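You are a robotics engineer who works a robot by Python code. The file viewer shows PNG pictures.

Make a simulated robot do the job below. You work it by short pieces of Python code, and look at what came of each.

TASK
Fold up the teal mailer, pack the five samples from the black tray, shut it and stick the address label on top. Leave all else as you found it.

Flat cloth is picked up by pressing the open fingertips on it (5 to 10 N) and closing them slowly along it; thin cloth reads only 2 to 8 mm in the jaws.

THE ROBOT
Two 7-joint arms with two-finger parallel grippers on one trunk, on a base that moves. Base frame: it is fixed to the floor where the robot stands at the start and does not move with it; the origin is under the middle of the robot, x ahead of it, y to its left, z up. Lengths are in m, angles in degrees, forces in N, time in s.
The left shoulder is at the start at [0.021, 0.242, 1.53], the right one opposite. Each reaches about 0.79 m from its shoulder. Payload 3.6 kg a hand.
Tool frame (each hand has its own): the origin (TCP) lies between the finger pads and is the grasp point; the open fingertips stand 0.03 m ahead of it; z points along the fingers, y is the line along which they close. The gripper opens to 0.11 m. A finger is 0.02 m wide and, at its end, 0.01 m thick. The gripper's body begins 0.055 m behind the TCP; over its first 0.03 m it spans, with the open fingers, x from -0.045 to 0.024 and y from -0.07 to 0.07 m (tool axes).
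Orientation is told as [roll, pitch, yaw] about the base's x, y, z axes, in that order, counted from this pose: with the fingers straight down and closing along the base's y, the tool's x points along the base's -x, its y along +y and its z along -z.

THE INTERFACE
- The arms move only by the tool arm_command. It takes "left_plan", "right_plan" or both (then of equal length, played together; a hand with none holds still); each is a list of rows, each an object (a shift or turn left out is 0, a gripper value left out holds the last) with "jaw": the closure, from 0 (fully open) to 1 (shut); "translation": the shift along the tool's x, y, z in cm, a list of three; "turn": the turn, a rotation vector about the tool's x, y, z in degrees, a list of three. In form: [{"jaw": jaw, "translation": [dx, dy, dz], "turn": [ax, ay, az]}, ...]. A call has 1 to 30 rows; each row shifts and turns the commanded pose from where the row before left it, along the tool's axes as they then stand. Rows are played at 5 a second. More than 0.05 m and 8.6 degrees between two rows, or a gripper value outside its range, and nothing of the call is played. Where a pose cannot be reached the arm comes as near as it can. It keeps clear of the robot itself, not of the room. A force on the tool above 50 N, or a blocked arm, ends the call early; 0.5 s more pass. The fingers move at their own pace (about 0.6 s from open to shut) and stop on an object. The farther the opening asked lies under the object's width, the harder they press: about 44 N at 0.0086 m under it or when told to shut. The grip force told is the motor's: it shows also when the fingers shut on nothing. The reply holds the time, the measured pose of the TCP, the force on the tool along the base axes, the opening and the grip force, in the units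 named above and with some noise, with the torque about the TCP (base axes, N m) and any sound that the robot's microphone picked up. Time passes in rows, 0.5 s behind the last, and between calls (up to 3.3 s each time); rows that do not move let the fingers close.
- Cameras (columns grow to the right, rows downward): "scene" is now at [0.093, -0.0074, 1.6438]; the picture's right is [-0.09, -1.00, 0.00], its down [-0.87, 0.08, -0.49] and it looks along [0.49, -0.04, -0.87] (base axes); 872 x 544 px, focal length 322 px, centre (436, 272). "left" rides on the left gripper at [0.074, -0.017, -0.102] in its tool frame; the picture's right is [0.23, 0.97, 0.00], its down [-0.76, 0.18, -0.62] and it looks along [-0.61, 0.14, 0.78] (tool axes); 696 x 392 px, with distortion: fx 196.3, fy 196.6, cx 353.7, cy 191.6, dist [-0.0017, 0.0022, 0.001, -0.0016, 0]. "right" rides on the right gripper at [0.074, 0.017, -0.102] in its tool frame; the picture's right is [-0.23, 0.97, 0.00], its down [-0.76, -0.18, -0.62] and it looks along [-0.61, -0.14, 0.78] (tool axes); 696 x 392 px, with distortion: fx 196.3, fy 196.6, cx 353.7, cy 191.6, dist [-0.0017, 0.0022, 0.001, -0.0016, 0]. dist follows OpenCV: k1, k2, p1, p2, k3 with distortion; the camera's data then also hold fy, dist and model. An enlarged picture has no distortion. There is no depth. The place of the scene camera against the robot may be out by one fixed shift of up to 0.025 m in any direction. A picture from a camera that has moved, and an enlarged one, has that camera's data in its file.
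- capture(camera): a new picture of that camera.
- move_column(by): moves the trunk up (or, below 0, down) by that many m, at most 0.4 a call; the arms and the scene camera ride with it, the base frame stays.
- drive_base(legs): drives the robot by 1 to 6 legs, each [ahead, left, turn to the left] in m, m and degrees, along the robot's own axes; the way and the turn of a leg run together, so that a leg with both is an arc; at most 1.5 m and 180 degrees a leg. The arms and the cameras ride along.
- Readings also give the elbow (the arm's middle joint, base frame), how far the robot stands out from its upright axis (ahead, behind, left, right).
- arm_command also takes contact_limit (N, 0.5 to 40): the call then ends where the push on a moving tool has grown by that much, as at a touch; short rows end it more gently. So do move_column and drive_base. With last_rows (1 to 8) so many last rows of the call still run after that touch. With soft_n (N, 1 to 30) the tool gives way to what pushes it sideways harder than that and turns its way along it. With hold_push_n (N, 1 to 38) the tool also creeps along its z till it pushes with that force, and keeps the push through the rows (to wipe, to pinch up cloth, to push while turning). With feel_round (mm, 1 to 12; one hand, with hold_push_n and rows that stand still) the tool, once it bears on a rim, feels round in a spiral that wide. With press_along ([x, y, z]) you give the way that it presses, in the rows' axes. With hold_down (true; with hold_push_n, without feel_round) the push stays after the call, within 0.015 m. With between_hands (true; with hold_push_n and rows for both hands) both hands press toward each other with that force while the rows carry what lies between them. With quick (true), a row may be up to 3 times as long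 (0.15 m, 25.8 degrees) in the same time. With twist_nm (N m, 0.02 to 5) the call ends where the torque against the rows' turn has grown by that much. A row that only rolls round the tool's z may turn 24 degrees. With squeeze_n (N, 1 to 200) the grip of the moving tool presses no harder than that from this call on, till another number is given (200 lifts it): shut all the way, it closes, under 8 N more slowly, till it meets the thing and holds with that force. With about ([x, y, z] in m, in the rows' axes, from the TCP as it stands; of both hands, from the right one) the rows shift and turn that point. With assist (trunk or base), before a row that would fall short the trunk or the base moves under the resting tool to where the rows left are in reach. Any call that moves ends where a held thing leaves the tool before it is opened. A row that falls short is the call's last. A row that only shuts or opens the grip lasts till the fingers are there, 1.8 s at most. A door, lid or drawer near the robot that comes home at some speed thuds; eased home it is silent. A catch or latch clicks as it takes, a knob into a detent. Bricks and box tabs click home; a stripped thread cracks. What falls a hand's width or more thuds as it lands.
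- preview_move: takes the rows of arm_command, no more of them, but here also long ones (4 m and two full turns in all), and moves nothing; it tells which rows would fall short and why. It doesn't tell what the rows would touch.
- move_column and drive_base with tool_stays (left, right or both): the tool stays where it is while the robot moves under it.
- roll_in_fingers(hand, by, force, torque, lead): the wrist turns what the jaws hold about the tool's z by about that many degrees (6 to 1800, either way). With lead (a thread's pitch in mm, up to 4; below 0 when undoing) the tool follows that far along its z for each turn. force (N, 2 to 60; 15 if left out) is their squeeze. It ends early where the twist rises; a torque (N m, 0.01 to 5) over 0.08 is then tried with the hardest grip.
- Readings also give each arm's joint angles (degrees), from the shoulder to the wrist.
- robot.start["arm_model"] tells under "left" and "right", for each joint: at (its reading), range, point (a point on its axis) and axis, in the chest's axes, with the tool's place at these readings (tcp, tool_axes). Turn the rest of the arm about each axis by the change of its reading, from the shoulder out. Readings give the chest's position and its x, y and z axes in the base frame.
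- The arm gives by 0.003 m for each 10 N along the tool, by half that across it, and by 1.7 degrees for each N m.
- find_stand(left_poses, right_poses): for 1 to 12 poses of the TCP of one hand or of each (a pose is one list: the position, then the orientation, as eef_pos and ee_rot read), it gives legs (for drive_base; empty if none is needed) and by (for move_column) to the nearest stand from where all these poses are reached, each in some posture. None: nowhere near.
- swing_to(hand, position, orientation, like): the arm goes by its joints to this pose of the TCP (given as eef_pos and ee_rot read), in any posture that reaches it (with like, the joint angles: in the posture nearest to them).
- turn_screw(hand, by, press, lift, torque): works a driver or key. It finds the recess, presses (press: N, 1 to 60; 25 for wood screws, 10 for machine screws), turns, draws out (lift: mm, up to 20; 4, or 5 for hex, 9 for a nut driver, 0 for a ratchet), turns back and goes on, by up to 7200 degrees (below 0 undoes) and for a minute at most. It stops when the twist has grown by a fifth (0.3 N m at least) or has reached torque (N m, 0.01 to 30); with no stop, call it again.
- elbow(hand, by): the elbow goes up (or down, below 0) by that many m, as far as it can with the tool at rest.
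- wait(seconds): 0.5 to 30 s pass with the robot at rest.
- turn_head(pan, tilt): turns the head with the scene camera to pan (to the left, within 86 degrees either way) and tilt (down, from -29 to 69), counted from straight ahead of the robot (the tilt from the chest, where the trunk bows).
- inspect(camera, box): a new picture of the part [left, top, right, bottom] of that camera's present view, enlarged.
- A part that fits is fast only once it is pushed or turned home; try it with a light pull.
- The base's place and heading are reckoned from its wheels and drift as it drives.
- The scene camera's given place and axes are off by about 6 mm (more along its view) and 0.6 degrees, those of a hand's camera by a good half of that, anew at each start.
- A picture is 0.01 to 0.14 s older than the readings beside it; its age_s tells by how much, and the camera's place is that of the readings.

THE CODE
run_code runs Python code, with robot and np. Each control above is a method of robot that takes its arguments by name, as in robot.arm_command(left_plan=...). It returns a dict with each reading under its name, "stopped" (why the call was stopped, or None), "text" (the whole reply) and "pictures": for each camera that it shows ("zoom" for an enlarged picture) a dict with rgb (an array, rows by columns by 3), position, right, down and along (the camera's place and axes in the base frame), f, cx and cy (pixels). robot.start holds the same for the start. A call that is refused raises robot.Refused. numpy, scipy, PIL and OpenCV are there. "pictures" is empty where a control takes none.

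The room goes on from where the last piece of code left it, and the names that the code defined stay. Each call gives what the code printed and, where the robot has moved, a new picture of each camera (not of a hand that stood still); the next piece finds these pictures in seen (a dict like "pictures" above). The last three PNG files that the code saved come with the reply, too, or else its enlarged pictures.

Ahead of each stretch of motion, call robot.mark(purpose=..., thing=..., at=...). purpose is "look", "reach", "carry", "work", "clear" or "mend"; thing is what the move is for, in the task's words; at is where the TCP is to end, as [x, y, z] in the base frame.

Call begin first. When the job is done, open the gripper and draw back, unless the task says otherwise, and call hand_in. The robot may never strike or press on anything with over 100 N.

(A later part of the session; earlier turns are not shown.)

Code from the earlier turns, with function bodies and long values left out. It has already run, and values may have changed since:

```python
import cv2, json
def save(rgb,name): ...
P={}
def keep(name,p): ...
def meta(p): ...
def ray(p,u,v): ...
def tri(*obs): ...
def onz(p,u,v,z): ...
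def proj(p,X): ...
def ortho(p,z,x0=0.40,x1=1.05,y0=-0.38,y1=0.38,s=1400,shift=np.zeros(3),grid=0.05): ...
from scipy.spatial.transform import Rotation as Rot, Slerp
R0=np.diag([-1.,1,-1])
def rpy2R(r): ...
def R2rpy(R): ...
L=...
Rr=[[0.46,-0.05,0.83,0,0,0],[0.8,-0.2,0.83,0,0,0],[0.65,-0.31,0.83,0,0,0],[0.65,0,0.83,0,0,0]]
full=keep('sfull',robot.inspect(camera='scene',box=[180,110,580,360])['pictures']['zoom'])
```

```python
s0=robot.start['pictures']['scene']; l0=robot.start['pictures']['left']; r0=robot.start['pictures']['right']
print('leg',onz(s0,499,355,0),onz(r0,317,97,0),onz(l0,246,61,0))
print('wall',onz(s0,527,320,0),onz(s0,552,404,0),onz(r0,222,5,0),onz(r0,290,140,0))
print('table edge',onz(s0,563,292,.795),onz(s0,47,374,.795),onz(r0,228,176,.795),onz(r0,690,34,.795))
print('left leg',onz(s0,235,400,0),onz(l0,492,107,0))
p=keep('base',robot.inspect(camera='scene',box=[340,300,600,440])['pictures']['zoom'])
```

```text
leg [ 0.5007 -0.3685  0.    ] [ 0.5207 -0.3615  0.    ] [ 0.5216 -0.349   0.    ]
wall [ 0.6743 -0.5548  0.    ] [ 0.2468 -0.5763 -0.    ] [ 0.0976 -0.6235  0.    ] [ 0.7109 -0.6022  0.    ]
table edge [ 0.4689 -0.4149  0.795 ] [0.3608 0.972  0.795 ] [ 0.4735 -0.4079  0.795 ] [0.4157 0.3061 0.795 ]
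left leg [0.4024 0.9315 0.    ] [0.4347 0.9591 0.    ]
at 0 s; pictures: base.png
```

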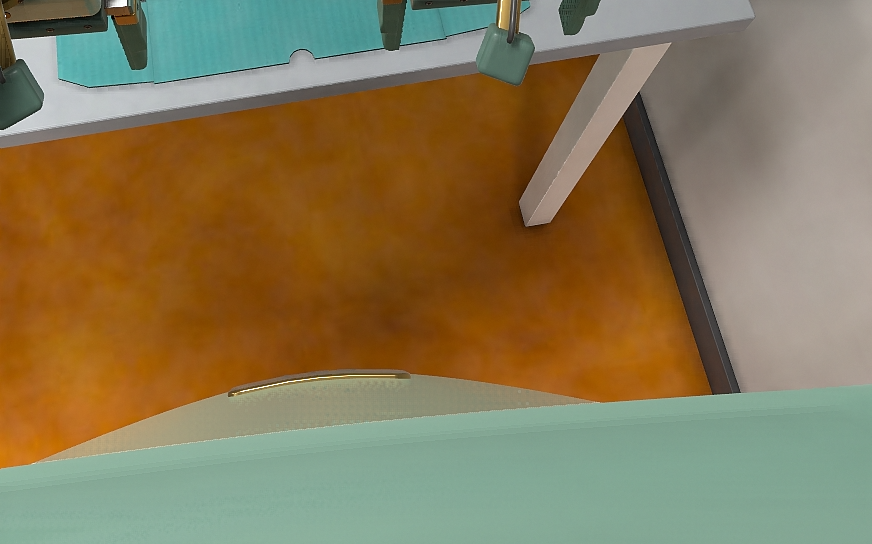

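```python
S={}
def upd(r):
    for k,v in r.items():
        if k not in('pictures','text'): S[k]=v
    return r
def brief(r,hands=('left','right')):
    upd(r)
    print('t',r.get('time'),'stopped',r.get('stopped'))
    for h in hands:
        if h+'_eef_pos' in r:
            print(h,np.round(r[h+'_eef_pos'],4),np.round(r[h+'_ee_rot'],1),'F',r.get(h+'_force'),'M',r.get(h+'_moment'),'w',r.get(h+'_grip_width'),'gf',r.get(h+'_finger_force'),'\n   q',r.get(h+'_joint angles'),'el',r.get(h+'_elbow'))
    known=('time','left_','right_','trunk travel','robot x','stands out','chest ','head pan')
    for ln in r['text'].split('\n'):
        if ln.strip() and not ln.startswith(known): print('  >>',ln)
robot.mark(purpose='reach',thing='teal mailer',at=[0.58,0.0,1.03])
r=robot.drive_base(legs=[[0.2,0.0,4.0]]); print(r['text']); upd(r)
if not r['stopped']:
    r=robot.move_column(by=-0.33,tool_stays='both'); print(r['text']); upd(r)
```

```text
time: 2.9
left_eef_pos: [0.5731, 0.187, 1.0422]
left_ee_rot: [0.0, 0.1, 3.8]
left_force: [-0.8, 0.3, -0.1]
left_moment: [0.01, -0.01, 0.02]
left_grip_width: 0.1098
left_finger_force: 0.0
left_joint angles: [9.3, -3.8, -11.7, 86.8, 38.6, -119.1, 52.4]
left_elbow: [0.2868, 0.2299, 1.2273]
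right_eef_pos: [0.6012, -0.0974, 1.0196]
right_ee_rot: [-0.1, 0.1, 3.8]
right_force: [1.1, 0.6, -0.5]
right_moment: [-0.02, 0.0, 0.03]
right_grip_width: 0.1098
right_finger_force: 0.1
right_joint angles: [60.4, 23.0, -108.5, 78.3, -133.3, 67.1, -131.0]
right_elbow: [0.4995, -0.311, 1.3735]
trunk travel left (down, up): [-0.643, 0.12]
robot x, y, heading: [0.2015, 0.0079, 3.9]
stands out: [0.449, 0.31, 0.298, 0.413]
chest position: [0.2024, 0.0066, 1.533]
chest axes: [[0.9978, 0.0667, -0.0034], [-0.0667, 0.9978, 0.0001], [0.0034, 0.0002, 1.0]]
head pan, tilt: [-5.2, 60.6]
time: 3.9
left_eef_pos: [0.5719, 0.1858, 1.0436]
left_ee_rot: [0.0, 0.0, 3.8]
left_force: [0.3, -0.3, -0.8]
left_moment: [-0.01, 0.03, 0.01]
left_grip_width: 0.1098
left_finger_force: 0.1
left_joint angles: [9.1, -4.9, -10.7, 89.5, 39.6, -123.1, 53.5]
left_elbow: [0.2876, 0.2234, 1.2151]
left hand out of reach, approached as far as the arm can: row 1
right_eef_pos: [0.5996, -0.0975, 1.021]
right_ee_rot: [-0.1, 0.0, 3.8]
right_force: [0.7, -0.9, -0.6]
right_moment: [0.04, 0.01, -0.02]
right_grip_width: 0.1098
right_finger_force: 0.1
right_joint angles: [62.0, 24.2, -108.4, 81.3, -133.6, 68.8, -130.3]
right_elbow: [0.5014, -0.3179, 1.3703]
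trunk travel left (down, up): [-0.63, 0.133]
robot x, y, heading: [0.2014, 0.0079, 3.9]
stands out: [0.45, 0.31, 0.3, 0.419]
chest position: [0.2046, 0.008, 1.5191]
chest axes: [[0.9978, 0.0666, -0.0045], [-0.0666, 0.9978, -0.0001], [0.0045, 0.0004, 1.0]]
head pan, tilt: [-5.2, 60.6]
at 4 s; pictures: scene, right, left
```

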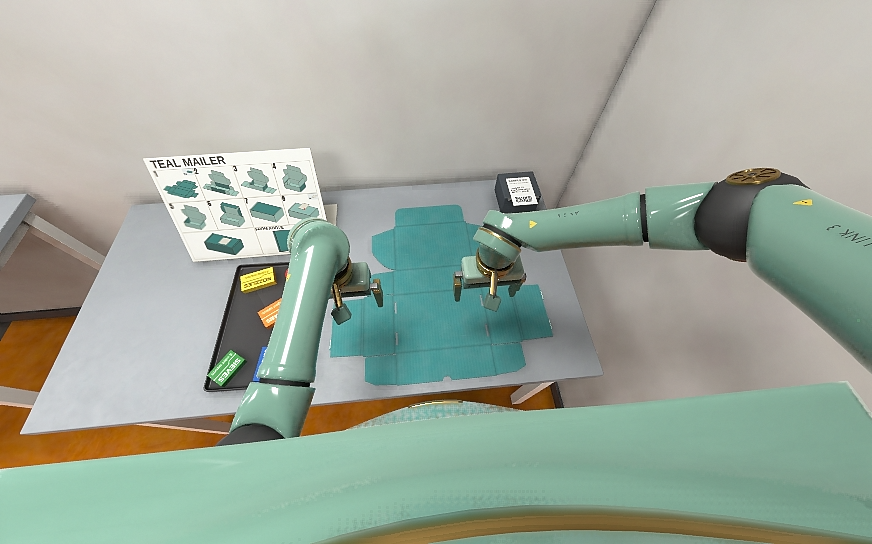

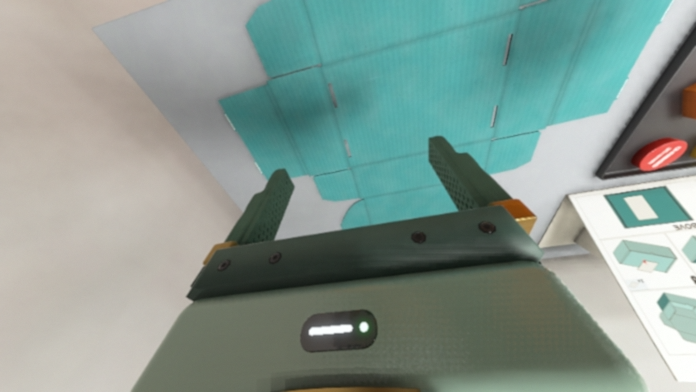

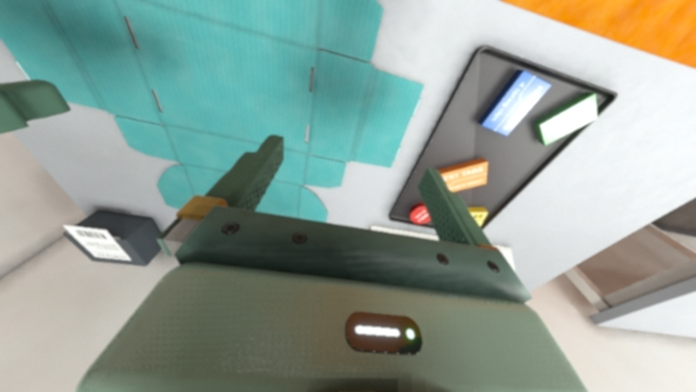

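```python
AM=robot.start['arm_model']
def fk_chest(h,q,full=False):
    m=AM[h];R=np.eye(3);t=np.zeros(3);pts=[];axs=[]
    for i in range(7):
        ax=np.array(m['axis'][i]);ax=ax/np.linalg.norm(ax);pt=np.array(m['point'][i])
        pts.append(R@pt+t);axs.append(R@ax)
        Ri=Rot.from_rotvec(ax*np.radians(q[i]-m['at'][i])).as_matrix()
        t=R@(pt-Ri@pt)+t;R=R@Ri
    p=R@np.array(m['tcp'])+t;Rt=R@np.array(m['tool_axes']).T
    return (p,Rt,np.array(pts),np.array(axs)) if full else (p,Rt)
def chest(): return np.array(S['chest position']),np.array(S['chest axes']).T
def fk(h,q,ch=None):
    c,C=ch or chest();p,R,pts,axs=fk_chest(h,q,True);return c+C@p,C@R,pts@C.T+c,axs@C.T
for h in['left','right']:
    p,R,pts,_=fk(h,S[h+'_joint angles']);print(p,R2rpy(R),pts[3],S[h+'_eef_pos'])
def ik(h,p,R,q0,ch=None,it=60,center=0.0):
    q=np.array(q0,float);rg=np.array(AM[h]['range'])
    for k in range(it):
        pp,RR,pts,axs=fk(h,q,ch)
        e=np.r_[p-pp,0.2*Rot.from_matrix(R@RR.T).as_rotvec()]
        if np.linalg.norm(e)<2e-4 and not(center and k<it//2):break
        J=np.r_[np.cross(axs,pp-pts).T,0.2*axs.T]
        Jp=J.T@np.linalg.inv(J@J.T+1e-4*np.eye(6))
        dq=Jp@e
        if center and k<it//2:
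            g=-((q-rg.mean(1))/(np.ptp(rg,axis=1)/2))**3
            dq=dq+(np.eye(7)-Jp@J)@g*center
        dq=np.degrees(dq);dq*=min(1,15/max(1e-9,abs(dq).max()))
        q=np.clip(q+dq,rg[:,0],rg[:,1])
    return q,np.linalg.norm(e)
for c in['left','right','scene']: P['p1'+c]=seen[c]
p=keep('zl',robot.inspect(camera='left',box=[0,0,440,248])['pictures']['zoom'])
p=keep('zr',robot.inspect(camera='right',box=[200,0,696,260])['pictures']['zoom'])
p=keep('zs',robot.inspect(camera='scene',box=[320,195,565,395])['pictures']['zoom'])
zl,zr,zs=P['zl'],P['zr'],P['zs']
save(ortho(zs,0.797),'a.png');save(ortho(zl,0.797),'b.png');save(ortho(zr,0.797),'c.png')
```

```text
[0.57241681 0.18649524 1.04182593] [-0.03784295  0.05700203  3.75313867] [0.28597817 0.22362312 1.21500794] [0.5719, 0.1858, 1.0436]
[ 0.60046214 -0.09739344  1.01838006] [-0.04574291  0.04781971  3.69933968] [ 0.50276878 -0.31714414  1.3691672 ] [0.5996, -0.0975, 1.021]
at 4 s; pictures: a.png, b.png, c.png
```

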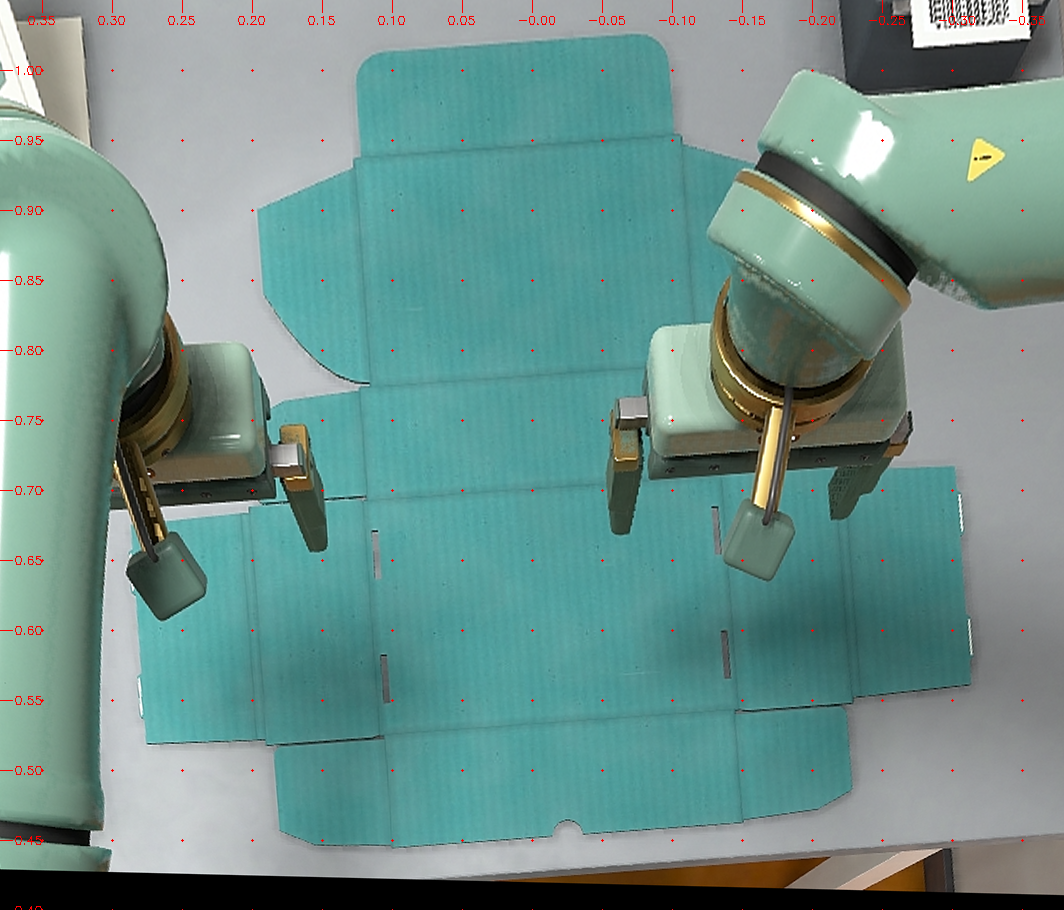

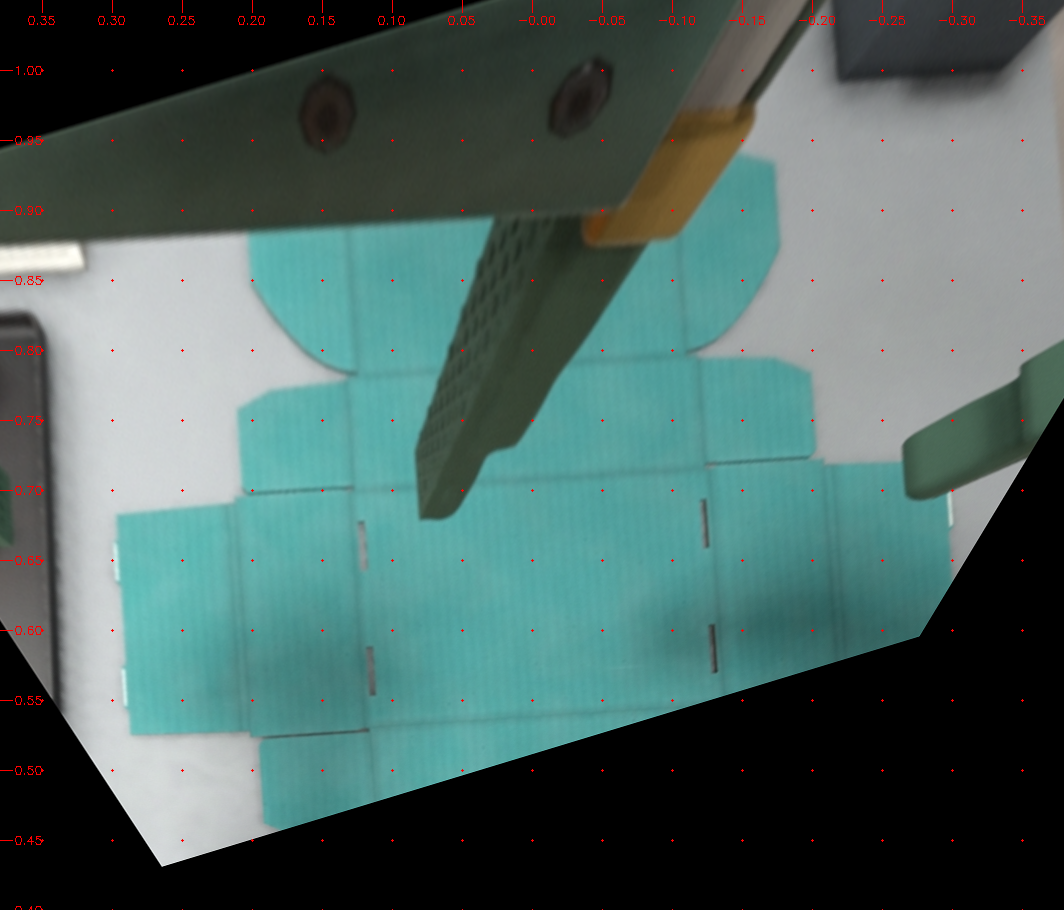

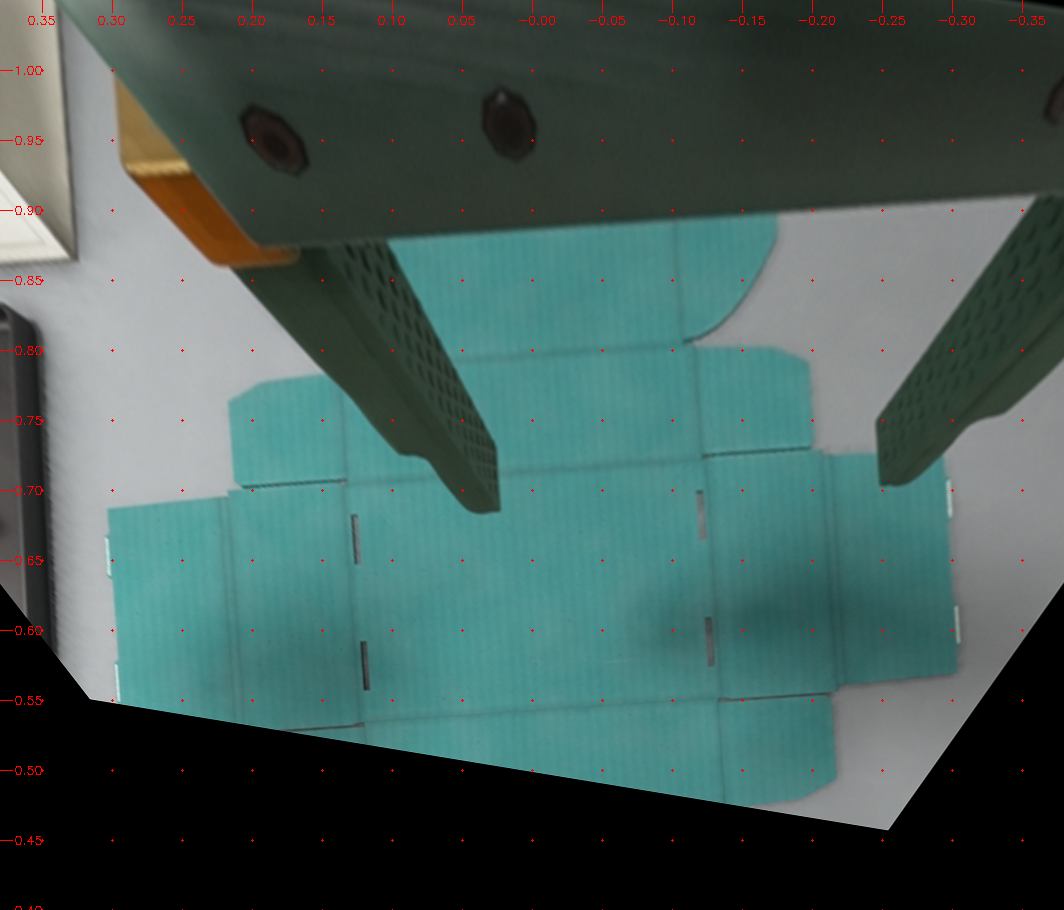

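```python
ZT=0.795
BOX={'o':np.array([0.627,-0.002,ZT]),'yaw':4.0}
def Rz(d): return Rot.from_euler('z',d,degrees=True).as_matrix()
def Ry(d): return Rot.from_euler('y',d,degrees=True).as_matrix()
def Rx(d): return Rot.from_euler('x',d,degrees=True).as_matrix()
def B(a,b,z): return BOX['o']+Rz(BOX['yaw'])@np.array([a,b,z])
def toB(p): return Rz(-BOX['yaw'])@(np.array(p)-BOX['o'])
def O(yaw=0,fwd=0,left=0):
    "hand yawed about its axis, then tilted so the fingers point forward / left (box axes)"
    return Rz(BOX['yaw'])@Rx(left)@Ry(-fwd)@Rz(yaw)@R0
rng=np.random.default_rng(0)
def sols(h,p,R,ch,n=25):
    rg=np.array(AM[h]['range']);out=[]
    for i in range(n):
        q0=rg.mean(1)+(rng.random(7)-0.5)*np.ptp(rg,axis=1)*0.6
        q0[0]=rng.uniform(0,70);q0[1]=rng.uniform(0,60);q0[2]=rng.uniform(-70,0)
        q,e=ik(h,p,R,q0,ch,it=80,center=0.5)
        if e<1e-3:
            m=min((q-rg[:,0]).min(),(rg[:,1]-q).min())
            if not any(abs(q-o[0]).max()<25 for o in out): out.append((q,m,fk(h,q,ch)[2][3]))
    return sorted(out,key=lambda o:-o[1])
c,C=chest(); ch=(c+np.array([0,0,1.22-c[2]]),C)
tests=[('left','hold',B(0,.075,.032),O()),('right','front+90',B(-.11,-.06,.03),O(90)),('right','front-90',B(-.11,-.06,.03),O(-90)),
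('right','backear',B(.12,-.15,.03),O()),('right','side',B(0,-.24,.03),O()),('right','side top',B(0,-.1,.18),O(0,0,20))]
for h,n,p,R in tests:
    print(h,n,p.round(3))
    for q,m,el in sols(h,p,R,ch,12)[:3]: print('   ',q.round(0),round(m),el.round(3))
```

```text
left hold [0.622 0.073 0.827]
    [  57.   14.  -81.   81.   91. -103.   99.] 37 [0.467 0.315 1.054]
    [  82.   10. -117.   81. -115.   72. -125.] 30 [0.512 0.3   1.159]
    [  33.    1.  -43.   81.   72. -133.   93.] 24 [0.396 0.247 0.967]
right front+90 [ 0.521 -0.07   0.825]
    [  54.   31.  -89.  112.   87. -104.   24.] 32 [ 0.477 -0.353  1.053]
    [  62.   31.  -97.  112. -151.   96.  147.] 13 [ 0.495 -0.35   1.079]
    [  -0.  -14.  -17.  112.   50. -154.  -14.] 9 [ 0.259 -0.145  0.918]
right front-90 [ 0.521 -0.07   0.825]
    [  77.   27. -115.  112. -137.   79.  -20.] 27 [ 0.526 -0.332  1.138]
    [  57.   31.  -92.  112.   87. -101. -156.] 16 [ 0.483 -0.353  1.062]
    [  16.   15.  -43.  112.  143.  148. -101.] 16 [ 0.347 -0.284  0.928]
right backear [ 0.757 -0.143  0.825]
    [  56.   17.  -59.   53.   85. -102.   61.] 40 [ 0.506 -0.28   1.059]
    [  44.   -3.   -7.   53.   43. -119.   47.] 20 [ 0.473 -0.198  1.011]
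    [ 49. -22.  39.  53. 103. 108. 132.] 1 [ 0.471 -0.114  1.042]
right side [ 0.644 -0.241  0.825]
    [ 48.  47. -68.  94.  92. -98.  73.] 50 [ 0.432 -0.431  1.071]
    [  22.   25.  -20.   94.   80. -134.   70.] 30 [ 0.379 -0.344  0.96 ]
    [  81.   47. -115.   94. -119.   69. -148.] 24 [ 0.482 -0.425  1.169]
right side top [ 0.634 -0.102  0.975]
    [ 70.  44. -76. 106. 114. -91.  86.] 38 [ 0.485 -0.412  1.141]
at 4 s; pictures: none, as the robot has not moved
```

```python
def pose(h): return np.array(S[h+'_eef_pos'],float),rpy2R(S[h+'_ee_rot'])
def J(w): return float(np.clip(1-w/0.11,0,1))
def mkrows(p,R,poses):
    rows=[]
    for q in poses:
        pn,Rn=q[0],q[1]
        row={'translation':[float(x) for x in R.T@(pn-p)*100],'turn':[float(x) for x in Rot.from_matrix(R.T@Rn).as_rotvec(degrees=True)]}
        if len(q)>2 and q[2] is not None: row['jaw']=float(q[2])
        rows.append(row);p,R=pn,Rn
    return rows
pr=B(-.118,-.065,.09); Rr=O(90,3)
pl=B(0,.075,.09); Rl=O()
DZ=0.30
qr,_=ik('right',pr,Rr,[54,31,-89,112,87,-104,24],ch); ql,_=ik('left',pl,Rl,[57,14,-81,81,91,-103,99],ch); print(qr,ql)
robot.mark(purpose='reach',thing='teal mailer front wall',at=[float(x) for x in pr])
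r=robot.swing_to(hand='right',position=list(pr+[0,0,DZ]),orientation=list(R2rpy(Rr)),like=list(qr)); brief(r,['right'])
robot.mark(purpose='reach',thing='teal mailer base',at=[float(x) for x in pl])
r=robot.swing_to(hand='left',position=list(pl+[0,0,DZ]),orientation=list(R2rpy(Rl)),like=list(ql)); brief(r,['left'])
print(S['chest position'])
```

```text
[  60.92784755   33.77026036  -88.21639988  122.93987666   94.5173657
 -110.63706423   34.19592711] [  63.20825325   15.66347857  -80.01272268   87.98466864  100.02009801
 -110.96855346  105.99000088]
t 9.4 stopped None
right [ 0.5145 -0.0738  1.1853] [-2.8  0.1 94.2] F [-0.9, 0.3, -0.4] M [-0.01, 0.0, 0.01] w 0.1098 gf 0.0 
   q [61.9, 33.6, -89.6, 122.4, 94.1, -109.1, 33.5] el [0.4929, -0.3647, 1.3885]
t 12.2 stopped None
left [0.6215 0.0736 1.1853] [-0.2  0.   3.8] F [-0.3, 0.1, -1.0] M [0.01, -0.03, 0.0] w 0.1098 gf 0.1 
   q [63.4, 15.8, -80.3, 87.8, 99.9, -110.2, 105.3] el [0.4806, 0.3259, 1.3829]
[0.2036, 0.008, 1.5188]
at 12 s; pictures: scene, right, left
```

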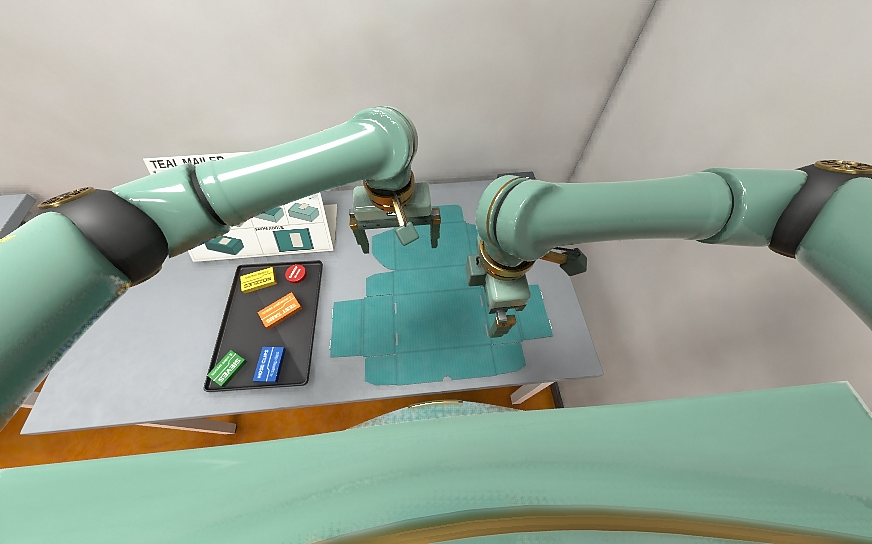

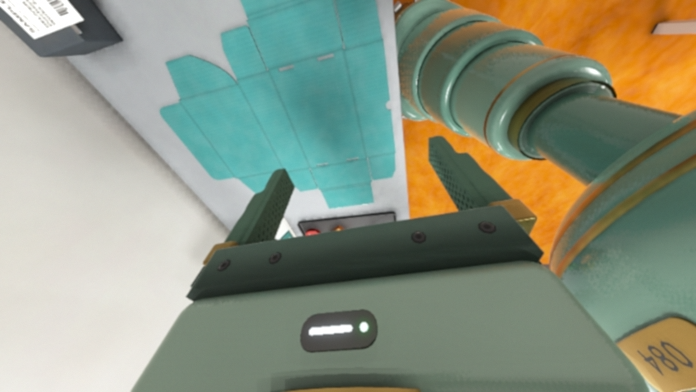

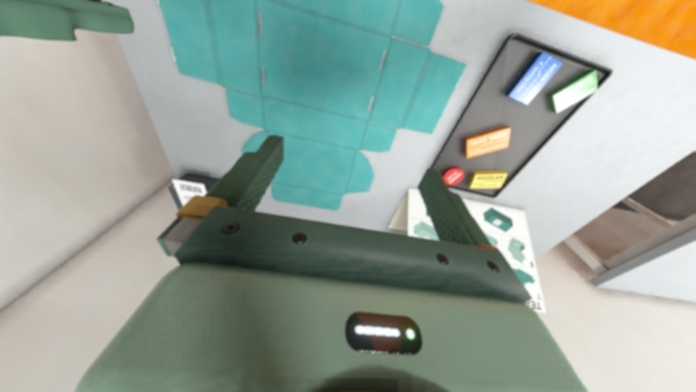

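```python
def snap(tag,cams):
    for c,box in cams.items():
        cam=c.split('#')[0]
        p=robot.inspect(camera=cam,box=box)['pictures']['zoom']
        p['cam']=cam
        if cam!='scene': p['hand']=pose(cam)
        p['chest']=chest(); P[tag+c.replace('#','')]=p
snap('A',{'scene':[320,195,565,395],'scene#tray':[195,250,335,400],'right':[140,0,440,220],'left':[130,0,490,220],'left#tray':[420,20,630,210]})
robot.mark(purpose='reach',thing='teal mailer',at=[float(x) for x in pr])
r=robot.move_column(by=-0.30); brief(r); print(S['chest position'],S['chest axes'],S['stands out'])
```

```text
t 16.4 stopped None
left [0.6214 0.073  0.8854] [-0.2  0.   3.8] F [0.9, 0.1, -0.4] M [0.0, -0.01, -0.02] w 0.1098 gf 0.1 
   q [79.9, 18.8, -95.5, 98.2, 102.2, -97.9, 111.4] el [0.5335, 0.3449, 1.1246]
right [ 0.515  -0.0755  0.8858] [-2.8  0.1 94.2] F [-0.2, 0.6, -0.6] M [-0.02, 0.0, 0.01] w 0.1098 gf 0.2 
   q [79.9, 32.6, -104.6, 130.3, 91.0, -99.4, 42.0] el [0.5537, -0.3542, 1.126]
[0.2455, 0.0103, 1.2195] [[0.9904, 0.0661, -0.1213], [-0.0666, 0.9978, 0.0], [0.121, 0.0081, 0.9926]] [0.479, 0.31, 0.373, 0.452]
at 16 s; pictures: scene, right, left, 050_zoom.png, 051_zoom.png, 052_zoom.png
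```

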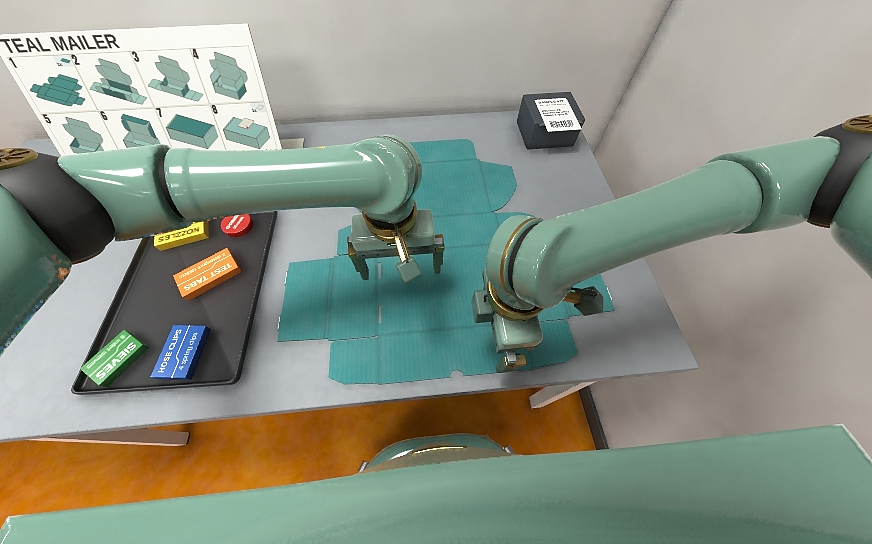

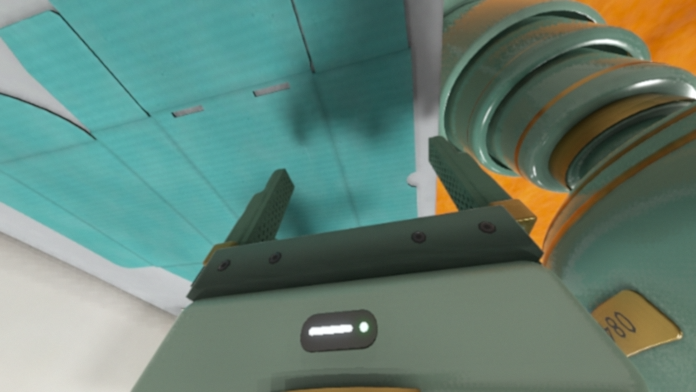

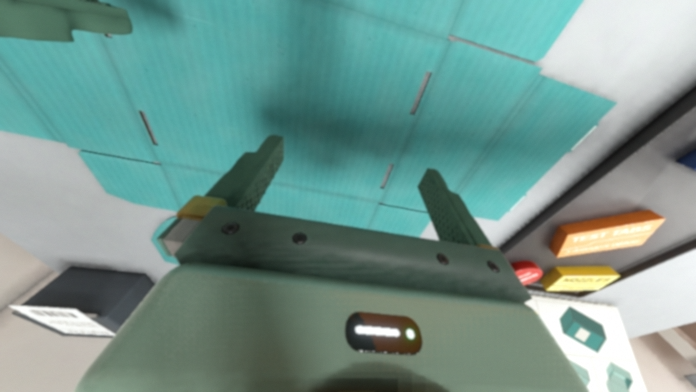

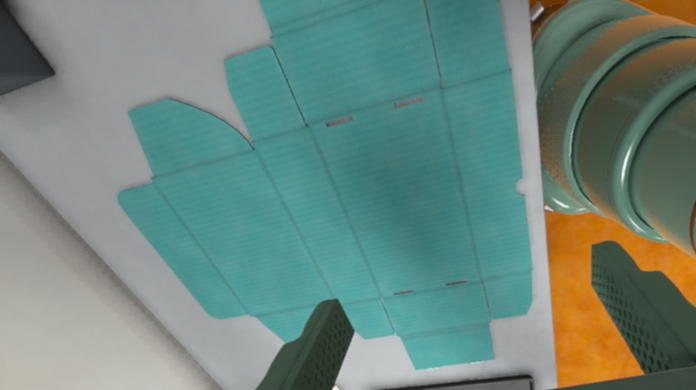

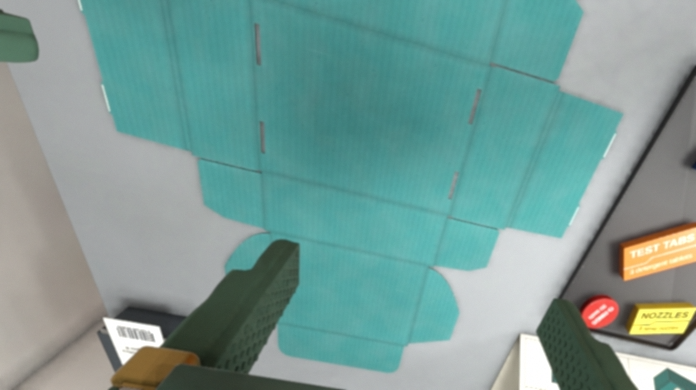

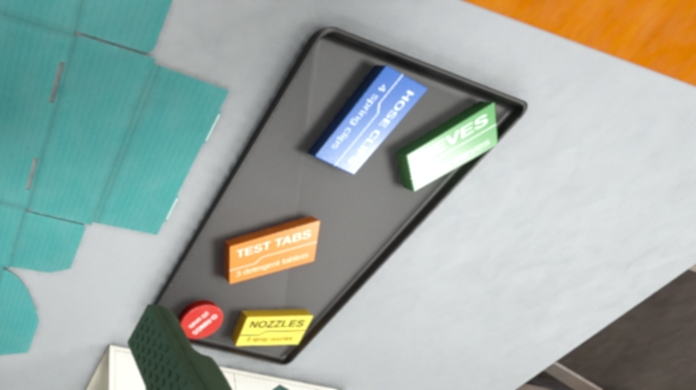

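```python
snap('B',{'scene':[270,230,490,395],'scene#2':[400,130,630,395],'right':[0,0,460,260],'left':[40,0,400,240],'left#2':[340,0,696,240]})
def teal(im):
    f=im.astype(np.float32); return np.clip(((f[...,1]+f[...,2])/2-f[...,0])/60,0,1)*np.clip(f[...,1]/110,0,1)
ref=P['Ascene']
# features in the reference view's nominal coordinates
im=ortho(ref,0.797); save(im,'a.png')
save(ortho(P['Bright'],0.797,0.42,0.8,-0.25,0.15,s=2400),'b.png')
save(ortho(P['Bscene'],0.797,0.42,0.8,-0.1,0.33,s=2400),'c.png')
```

```text
at 16 s; pictures: a.png, b.png, c.png
```

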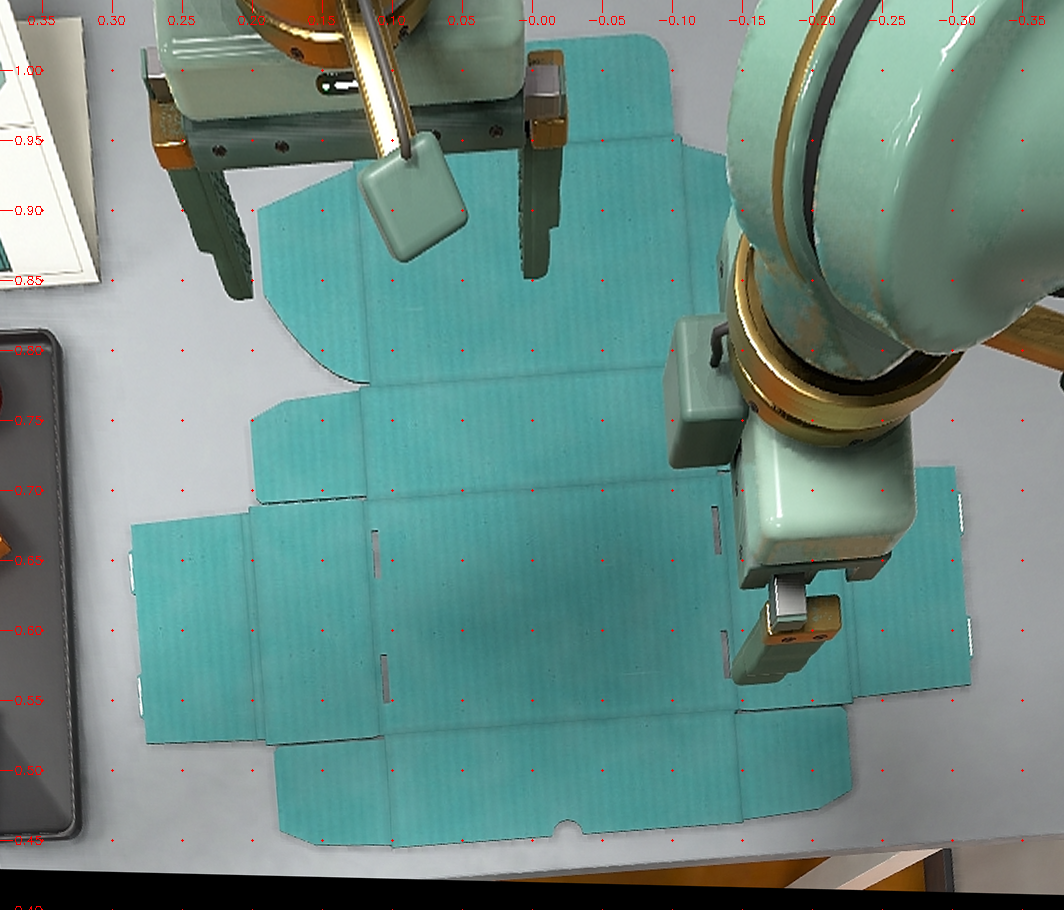

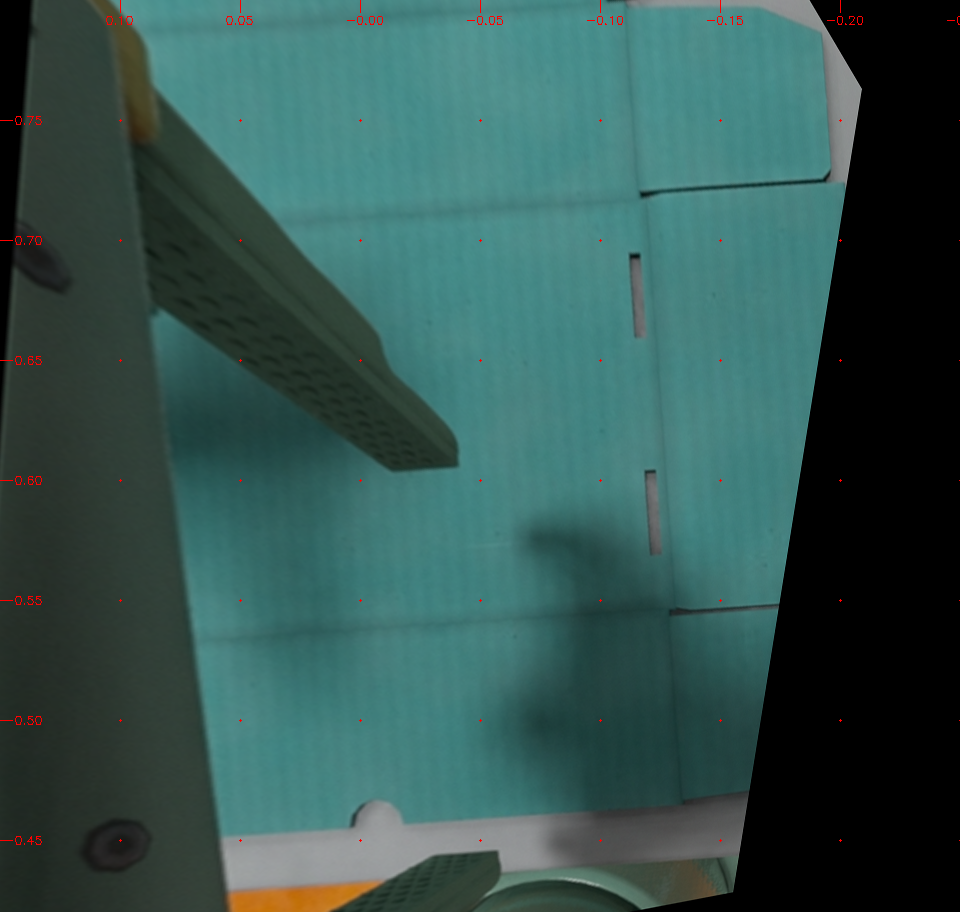

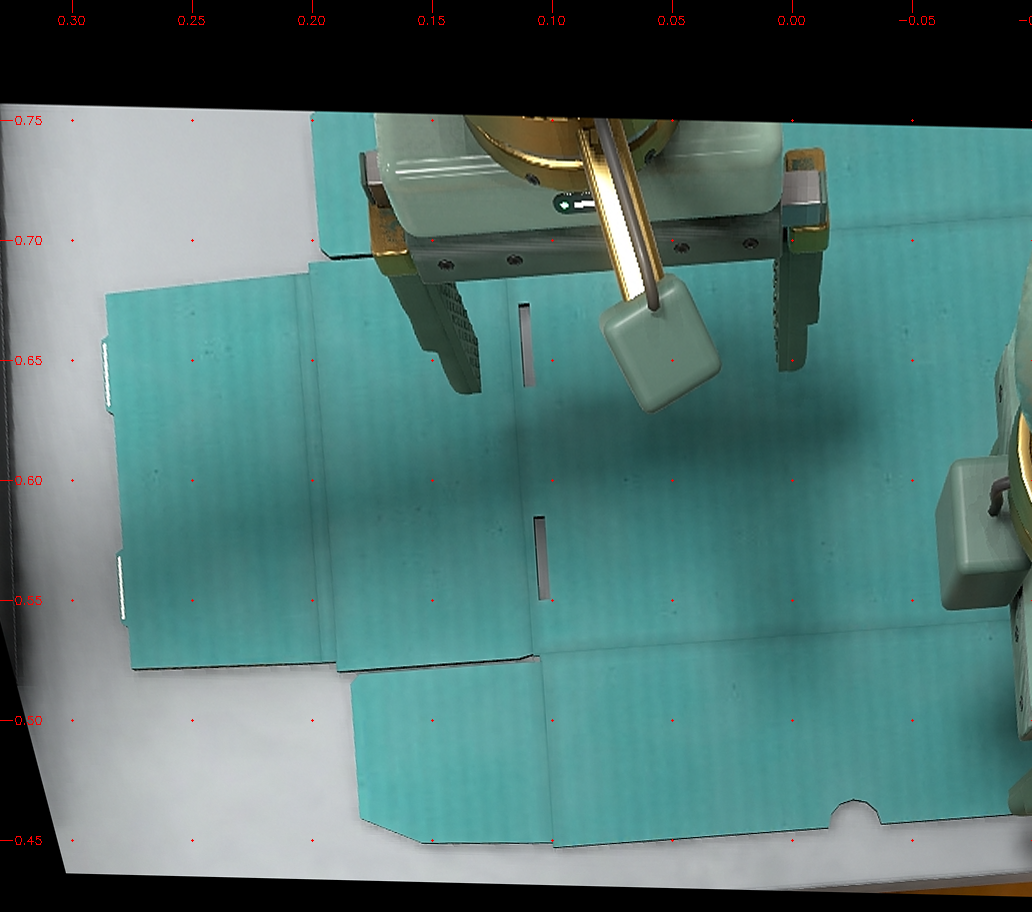

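```python
from scipy.optimize import least_squares
FE={'sLb':(376,555),'sLf':(385,679),'sRb':(716,530),'sRf':(726,655),'notch':(567,826),'tLb':(134,527),'tLf':(146,741),'tRb':(953,469),'tRf':(969,683),
'eFL':(290,836),'eFR':(843,797),'eBL':(262,412),'dL':(260,211),'jFL':(270,743),'jBL':(254,506),'jFR':(848,702),'cBL':(345,386)}
FE={k:np.array([1.05-v[1]/1400,0.38-v[0]/1400]) for k,v in FE.items()}
s=2000
def patch(p,xy,h): return teal(ortho(p,0.797,xy[0]-h,xy[0]+h,xy[1]-h,xy[1]+h,s=s,grid=0))
for k,cam in [('zl','left'),('zr','right'),('zs','scene')]: P[k]['cam']=cam
views=['Ascene','Aright','Aleft','Bscene','Bscene2','Bright','Bleft','Bleft2','zl','zr','zs']
OBS=[]
for vn in views:
    p=P[vn];got=[]
    for k,xy in FE.items():
        h=0.024 if k[0]=='s' else 0.017
        T=cv2.GaussianBlur(patch(ref,xy,h),(0,0),1.5);I=cv2.GaussianBlur(patch(p,xy,h+0.025),(0,0),1.5)
        m=cv2.matchTemplate(I,T,cv2.TM_CCOEFF_NORMED);_,mx,_,loc=cv2.minMaxLoc(m)
        if mx<(0.75 if k[0]=='s' else 0.93) or min(loc)<2 or max(loc)>m.shape[0]-3: continue
        c_,r_=loc
        dc=0.5*(m[r_,c_-1]-m[r_,c_+1])/(m[r_,c_-1]-2*m[r_,c_]+m[r_,c_+1]);dr=0.5*(m[r_-1,c_]-m[r_+1,c_])/(m[r_-1,c_]-2*m[r_,c_]+m[r_+1,c_])
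        X=np.array([xy[0]+0.025-(r_+dr)/s,xy[1]+0.025-(c_+dc)/s,0.797]);uv=proj(p,X)
        if not(15<uv[0]<p['rgb'].shape[1]-15 and 15<uv[1]<p['rgb'].shape[0]-15): continue
        OBS.append((vn,k,uv));got.append((k,tuple(((X[:2]-xy)*1000).round().astype(int).tolist())))
    print(vn,got)
keys=list(FE)
def corr(p,x):
    "x: rotvec(3) and shift(3), both in the camera's own axes"
    M=np.array([p['right'],p['down'],p['along']]).T
    M2=M@Rot.from_rotvec(x[:3]).as_matrix();q=dict(p)
    q['position']=np.array(p['position'])+M@x[3:6];q['right'],q['down'],q['along']=M2.T
    return q
CI={'scene':0,'left':6,'right':12}
def res(x,ret=False):
    out=[];cams={vn:corr(P[vn],x[CI[P[vn]['cam']]:][:6]) for vn in views}
    for vn,k,uv in OBS:
        i=keys.index(k);X=np.r_[x[19+2*i:21+2*i],x[18]];q=cams[vn]
        d=np.linalg.norm(X-q['position'])
        out+=list((proj(q,X)-uv)/q['f']*d/0.0006)
    if ret: return np.array(out)*0.6
    pri=np.r_[x[0:3]/0.01,x[3:6]/0.015,x[6:9]/0.006,x[9:12]/0.003,x[12:15]/0.006,x[15:18]/0.003]
    return np.r_[out,pri]
x0=np.r_[np.zeros(18),0.797,np.concatenate([FE[k] for k in keys])]
sol=least_squares(res,x0,loss='soft_l1');x=sol.x
print(np.degrees(x[[0,1,2,6,7,8,12,13,14]]).round(2),(x[[3,4,5,9,10,11,15,16,17]]*1000).round(1),x[18])
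e=res(x,True).reshape(-1,2);print('rms mm',np.sqrt(np.median(e**2)),[(o[0],o[1],ee.round(1)) for o,ee in zip(OBS,e) if abs(ee).max()>1.5])
print({k:x[19+2*i:21+2*i].round(4) for i,k in enumerate(keys)})
```

```text
Ascene [('sLb', (0, 0)), ('sLf', (0, 0)), ('sRb', (0, 0)), ('sRf', (0, 0)), ('notch', (0, 0)), ('tLb', (0, 0)), ('tLf', (0, 0)), ('tRb', (0, 0)), ('tRf', (0, 0)), ('eFL', (0, 0)), ('eFR', (0, 0)), ('eBL', (0, 0)), ('dL', (0, 0)), ('jFL', (0, 0)), ('jBL', (0, 0)), ('jFR', (0, 0)), ('cBL', (0, 0))]
Aright [('sLb', (4, 17)), ('sLf', (4, 17)), ('notch', (3, 17)), ('tLb', (5, 19)), ('tLf', (4, 18)), ('eFL', (3, 18)), ('eBL', (5, 18)), ('dL', (10, 13)), ('jFL', (4, 17)), ('jBL', (5, 18))]
Aleft [('sLb', (5, 9)), ('sLf', (5, 10)), ('tLb', (6, 10)), ('tLf', (5, 10)), ('tRb', (3, 8)), ('eBL', (6, 9)), ('dL', (8, 8)), ('jFL', (5, 10)), ('jBL', (6, 9)), ('cBL', (6, 9))]
Bscene [('sLf', (2, -1)), ('notch', (2, -1)), ('tLb', (2, -1)), ('tLf', (2, -1)), ('eFL', (2, -1)), ('jFL', (2, -1)), ('jBL', (2, -1))]
Bscene2 [('sLf', (2, 0)), ('notch', (2, -1)), ('tRf', (2, -2)), ('eFL', (2, 0)), ('eFR', (2, -1)), ('eBL', (2, -1)), ('jFL', (2, 0)), ('jBL', (2, -1)), ('jFR', (2, -1))]
Bright [('notch', (2, 18))]
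Bleft [('sLb', (7, 11))]
Bleft2 [('sLb', (7, 11)), ('sLf', (6, 12)), ('tLb', (9, 14)), ('tLf', (6, 14)), ('jFL', (6, 13))]
zl [('sLb', (6, 10)), ('sLf', (5, 10)), ('tLb', (8, 11)), ('tLf', (6, 12)), ('tRb', (-22, 5)), ('eBL', (8, 10)), ('dL', (-20, 7)), ('jFL', (6, 11)), ('jBL', (7, 10)), ('cBL', (7, 10))]
zr [('sLb', (11, 14)), ('sLf', (9, 14)), ('tLb', (12, 17)), ('tRf', (8, 10)), ('eFR', (7, 11)), ('eBL', (13, 16)), ('jBL', (11, 15)), ('jFR', (8, 11))]
zs [('sLb', (0, 0)), ('sLf', (0, 0)), ('sRb', (-1, 0)), ('notch', (0, 0)), ('tLf', (0, 0)), ('tRb', (0, 0)), ('tRf', (0, 0)), ('eFL', (0, 0)), ('eFR', (0, 0)), ('dL', (0, 0)), ('jFL', (0, 0)), ('jFR', (0, 0)), ('cBL', (0, 0))]
[ 0.41  0.18  0.16 -0.3   0.36 -0.    0.01 -0.06 -0.02] [-13.2   1.1  -2.2  -1.3  -1.4  -0.9  -1.6  -3.2  -2.3] 0.8003055219803679
rms mm 0.13898296972152815 [('Aright', 'dL', array([4.2, 3.4])), ('Aleft', 'tRb', array([-6., -2.])), ('zl', 'tRb', array([24.6, 54.2])), ('zl', 'dL', array([-5.4, 19.7]))]
{'sLb': array([0.6582, 0.122 ]), 'sLf': array([0.5696, 0.1159]), 'sRb': array([ 0.6752, -0.1212]), 'sRf': array([ 0.586 , -0.1278]), 'notch': array([ 0.4641, -0.0136]), 'tLb': array([0.6792, 0.2952]), 'tLf': array([0.5258, 0.2865]), 'tRb': array([ 0.7183, -0.2912]), 'tRf': array([ 0.5653, -0.3016]), 'eFL': array([0.4577, 0.184 ]), 'eFR': array([ 0.4841, -0.211 ]), 'eBL': array([0.7615, 0.2034]), 'dL': array([0.9059, 0.2043]), 'jFL': array([0.5243, 0.1979]), 'jBL': array([0.6938, 0.2092]), 'jFR': array([ 0.5521, -0.215 ]), 'cBL': array([0.7798, 0.1442])}
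at 16 s; pictures: none, as the robot has not moved
```

```python
CAL={c:x[i:i+6].copy() for c,i in CI.items()}
def cal(p,cam=None): 
    q=corr(p,CAL[cam or p['cam']]);return q
def look(cam,box):
    p=robot.inspect(camera=cam,box=box)['pictures']['zoom'];p['cam']=cam;return cal(p)
def dots(p,pts,col=(255,0,0),im=None):
    im=np.ascontiguousarray(p['rgb']).copy() if im is None else im
    for X in pts:
        u=proj(p,X);cv2.drawMarker(im,(int(round(u[0])),int(round(u[1]))),col,cv2.MARKER_CROSS,9,1)
    return im
def tips(h):
    p,R=pose(h);w=S[h+'_grip_width']/2
    return [p+R@np.array([sx*0.01,sy*w,0.03]) for sx in(-1,1) for sy in(-1,1)]
a=look('right',[250,120,470,220]);b=look('left',[245,120,465,220])
save(np.vstack([dots(a,tips('right')),dots(b,tips('left'))]),'a.png')
c_=look('scene',[335,215,455,290]);save(dots(c_,tips('left')),'b.png')
F={k:x[19+2*i:21+2*i] for i,k in enumerate(keys)}
o=(F['sLb']+F['sLf']+F['sRb']+F['sRf'])/4;d=F['tLb']+F['tLf']-F['tRb']-F['tRf'];yaw=np.degrees(np.arctan2(-d[0],d[1]));print(o,yaw)
ZT=0.7983;BOX['o']=np.r_[o,ZT];BOX['yaw']=yaw
def orthoB(p,z,a0,a1,b0,b1,s=2000,grid=0.02):
    q=dict(p);M=Rz(-BOX['yaw'])
    q['position']=toB(p['position'])
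    for k in('right','down','along'):q[k]=M@p[k]
    return ortho(q,z,a0,a1,b0,b1,s=s,grid=grid)
i1=orthoB(cal(P['Ascene']),0.002,-0.18,0.42,-0.01,0.31,s=2000);i2=orthoB(cal(P['zs']),0.002,-0.18,0.42,-0.01,0.31,s=2000)
save(np.hstack([i1,i2]),'c.png')
```

```text
[ 0.62224446 -0.00278011] 3.828964828397922
at 16 s; pictures: a.png, b.png, c.png
```

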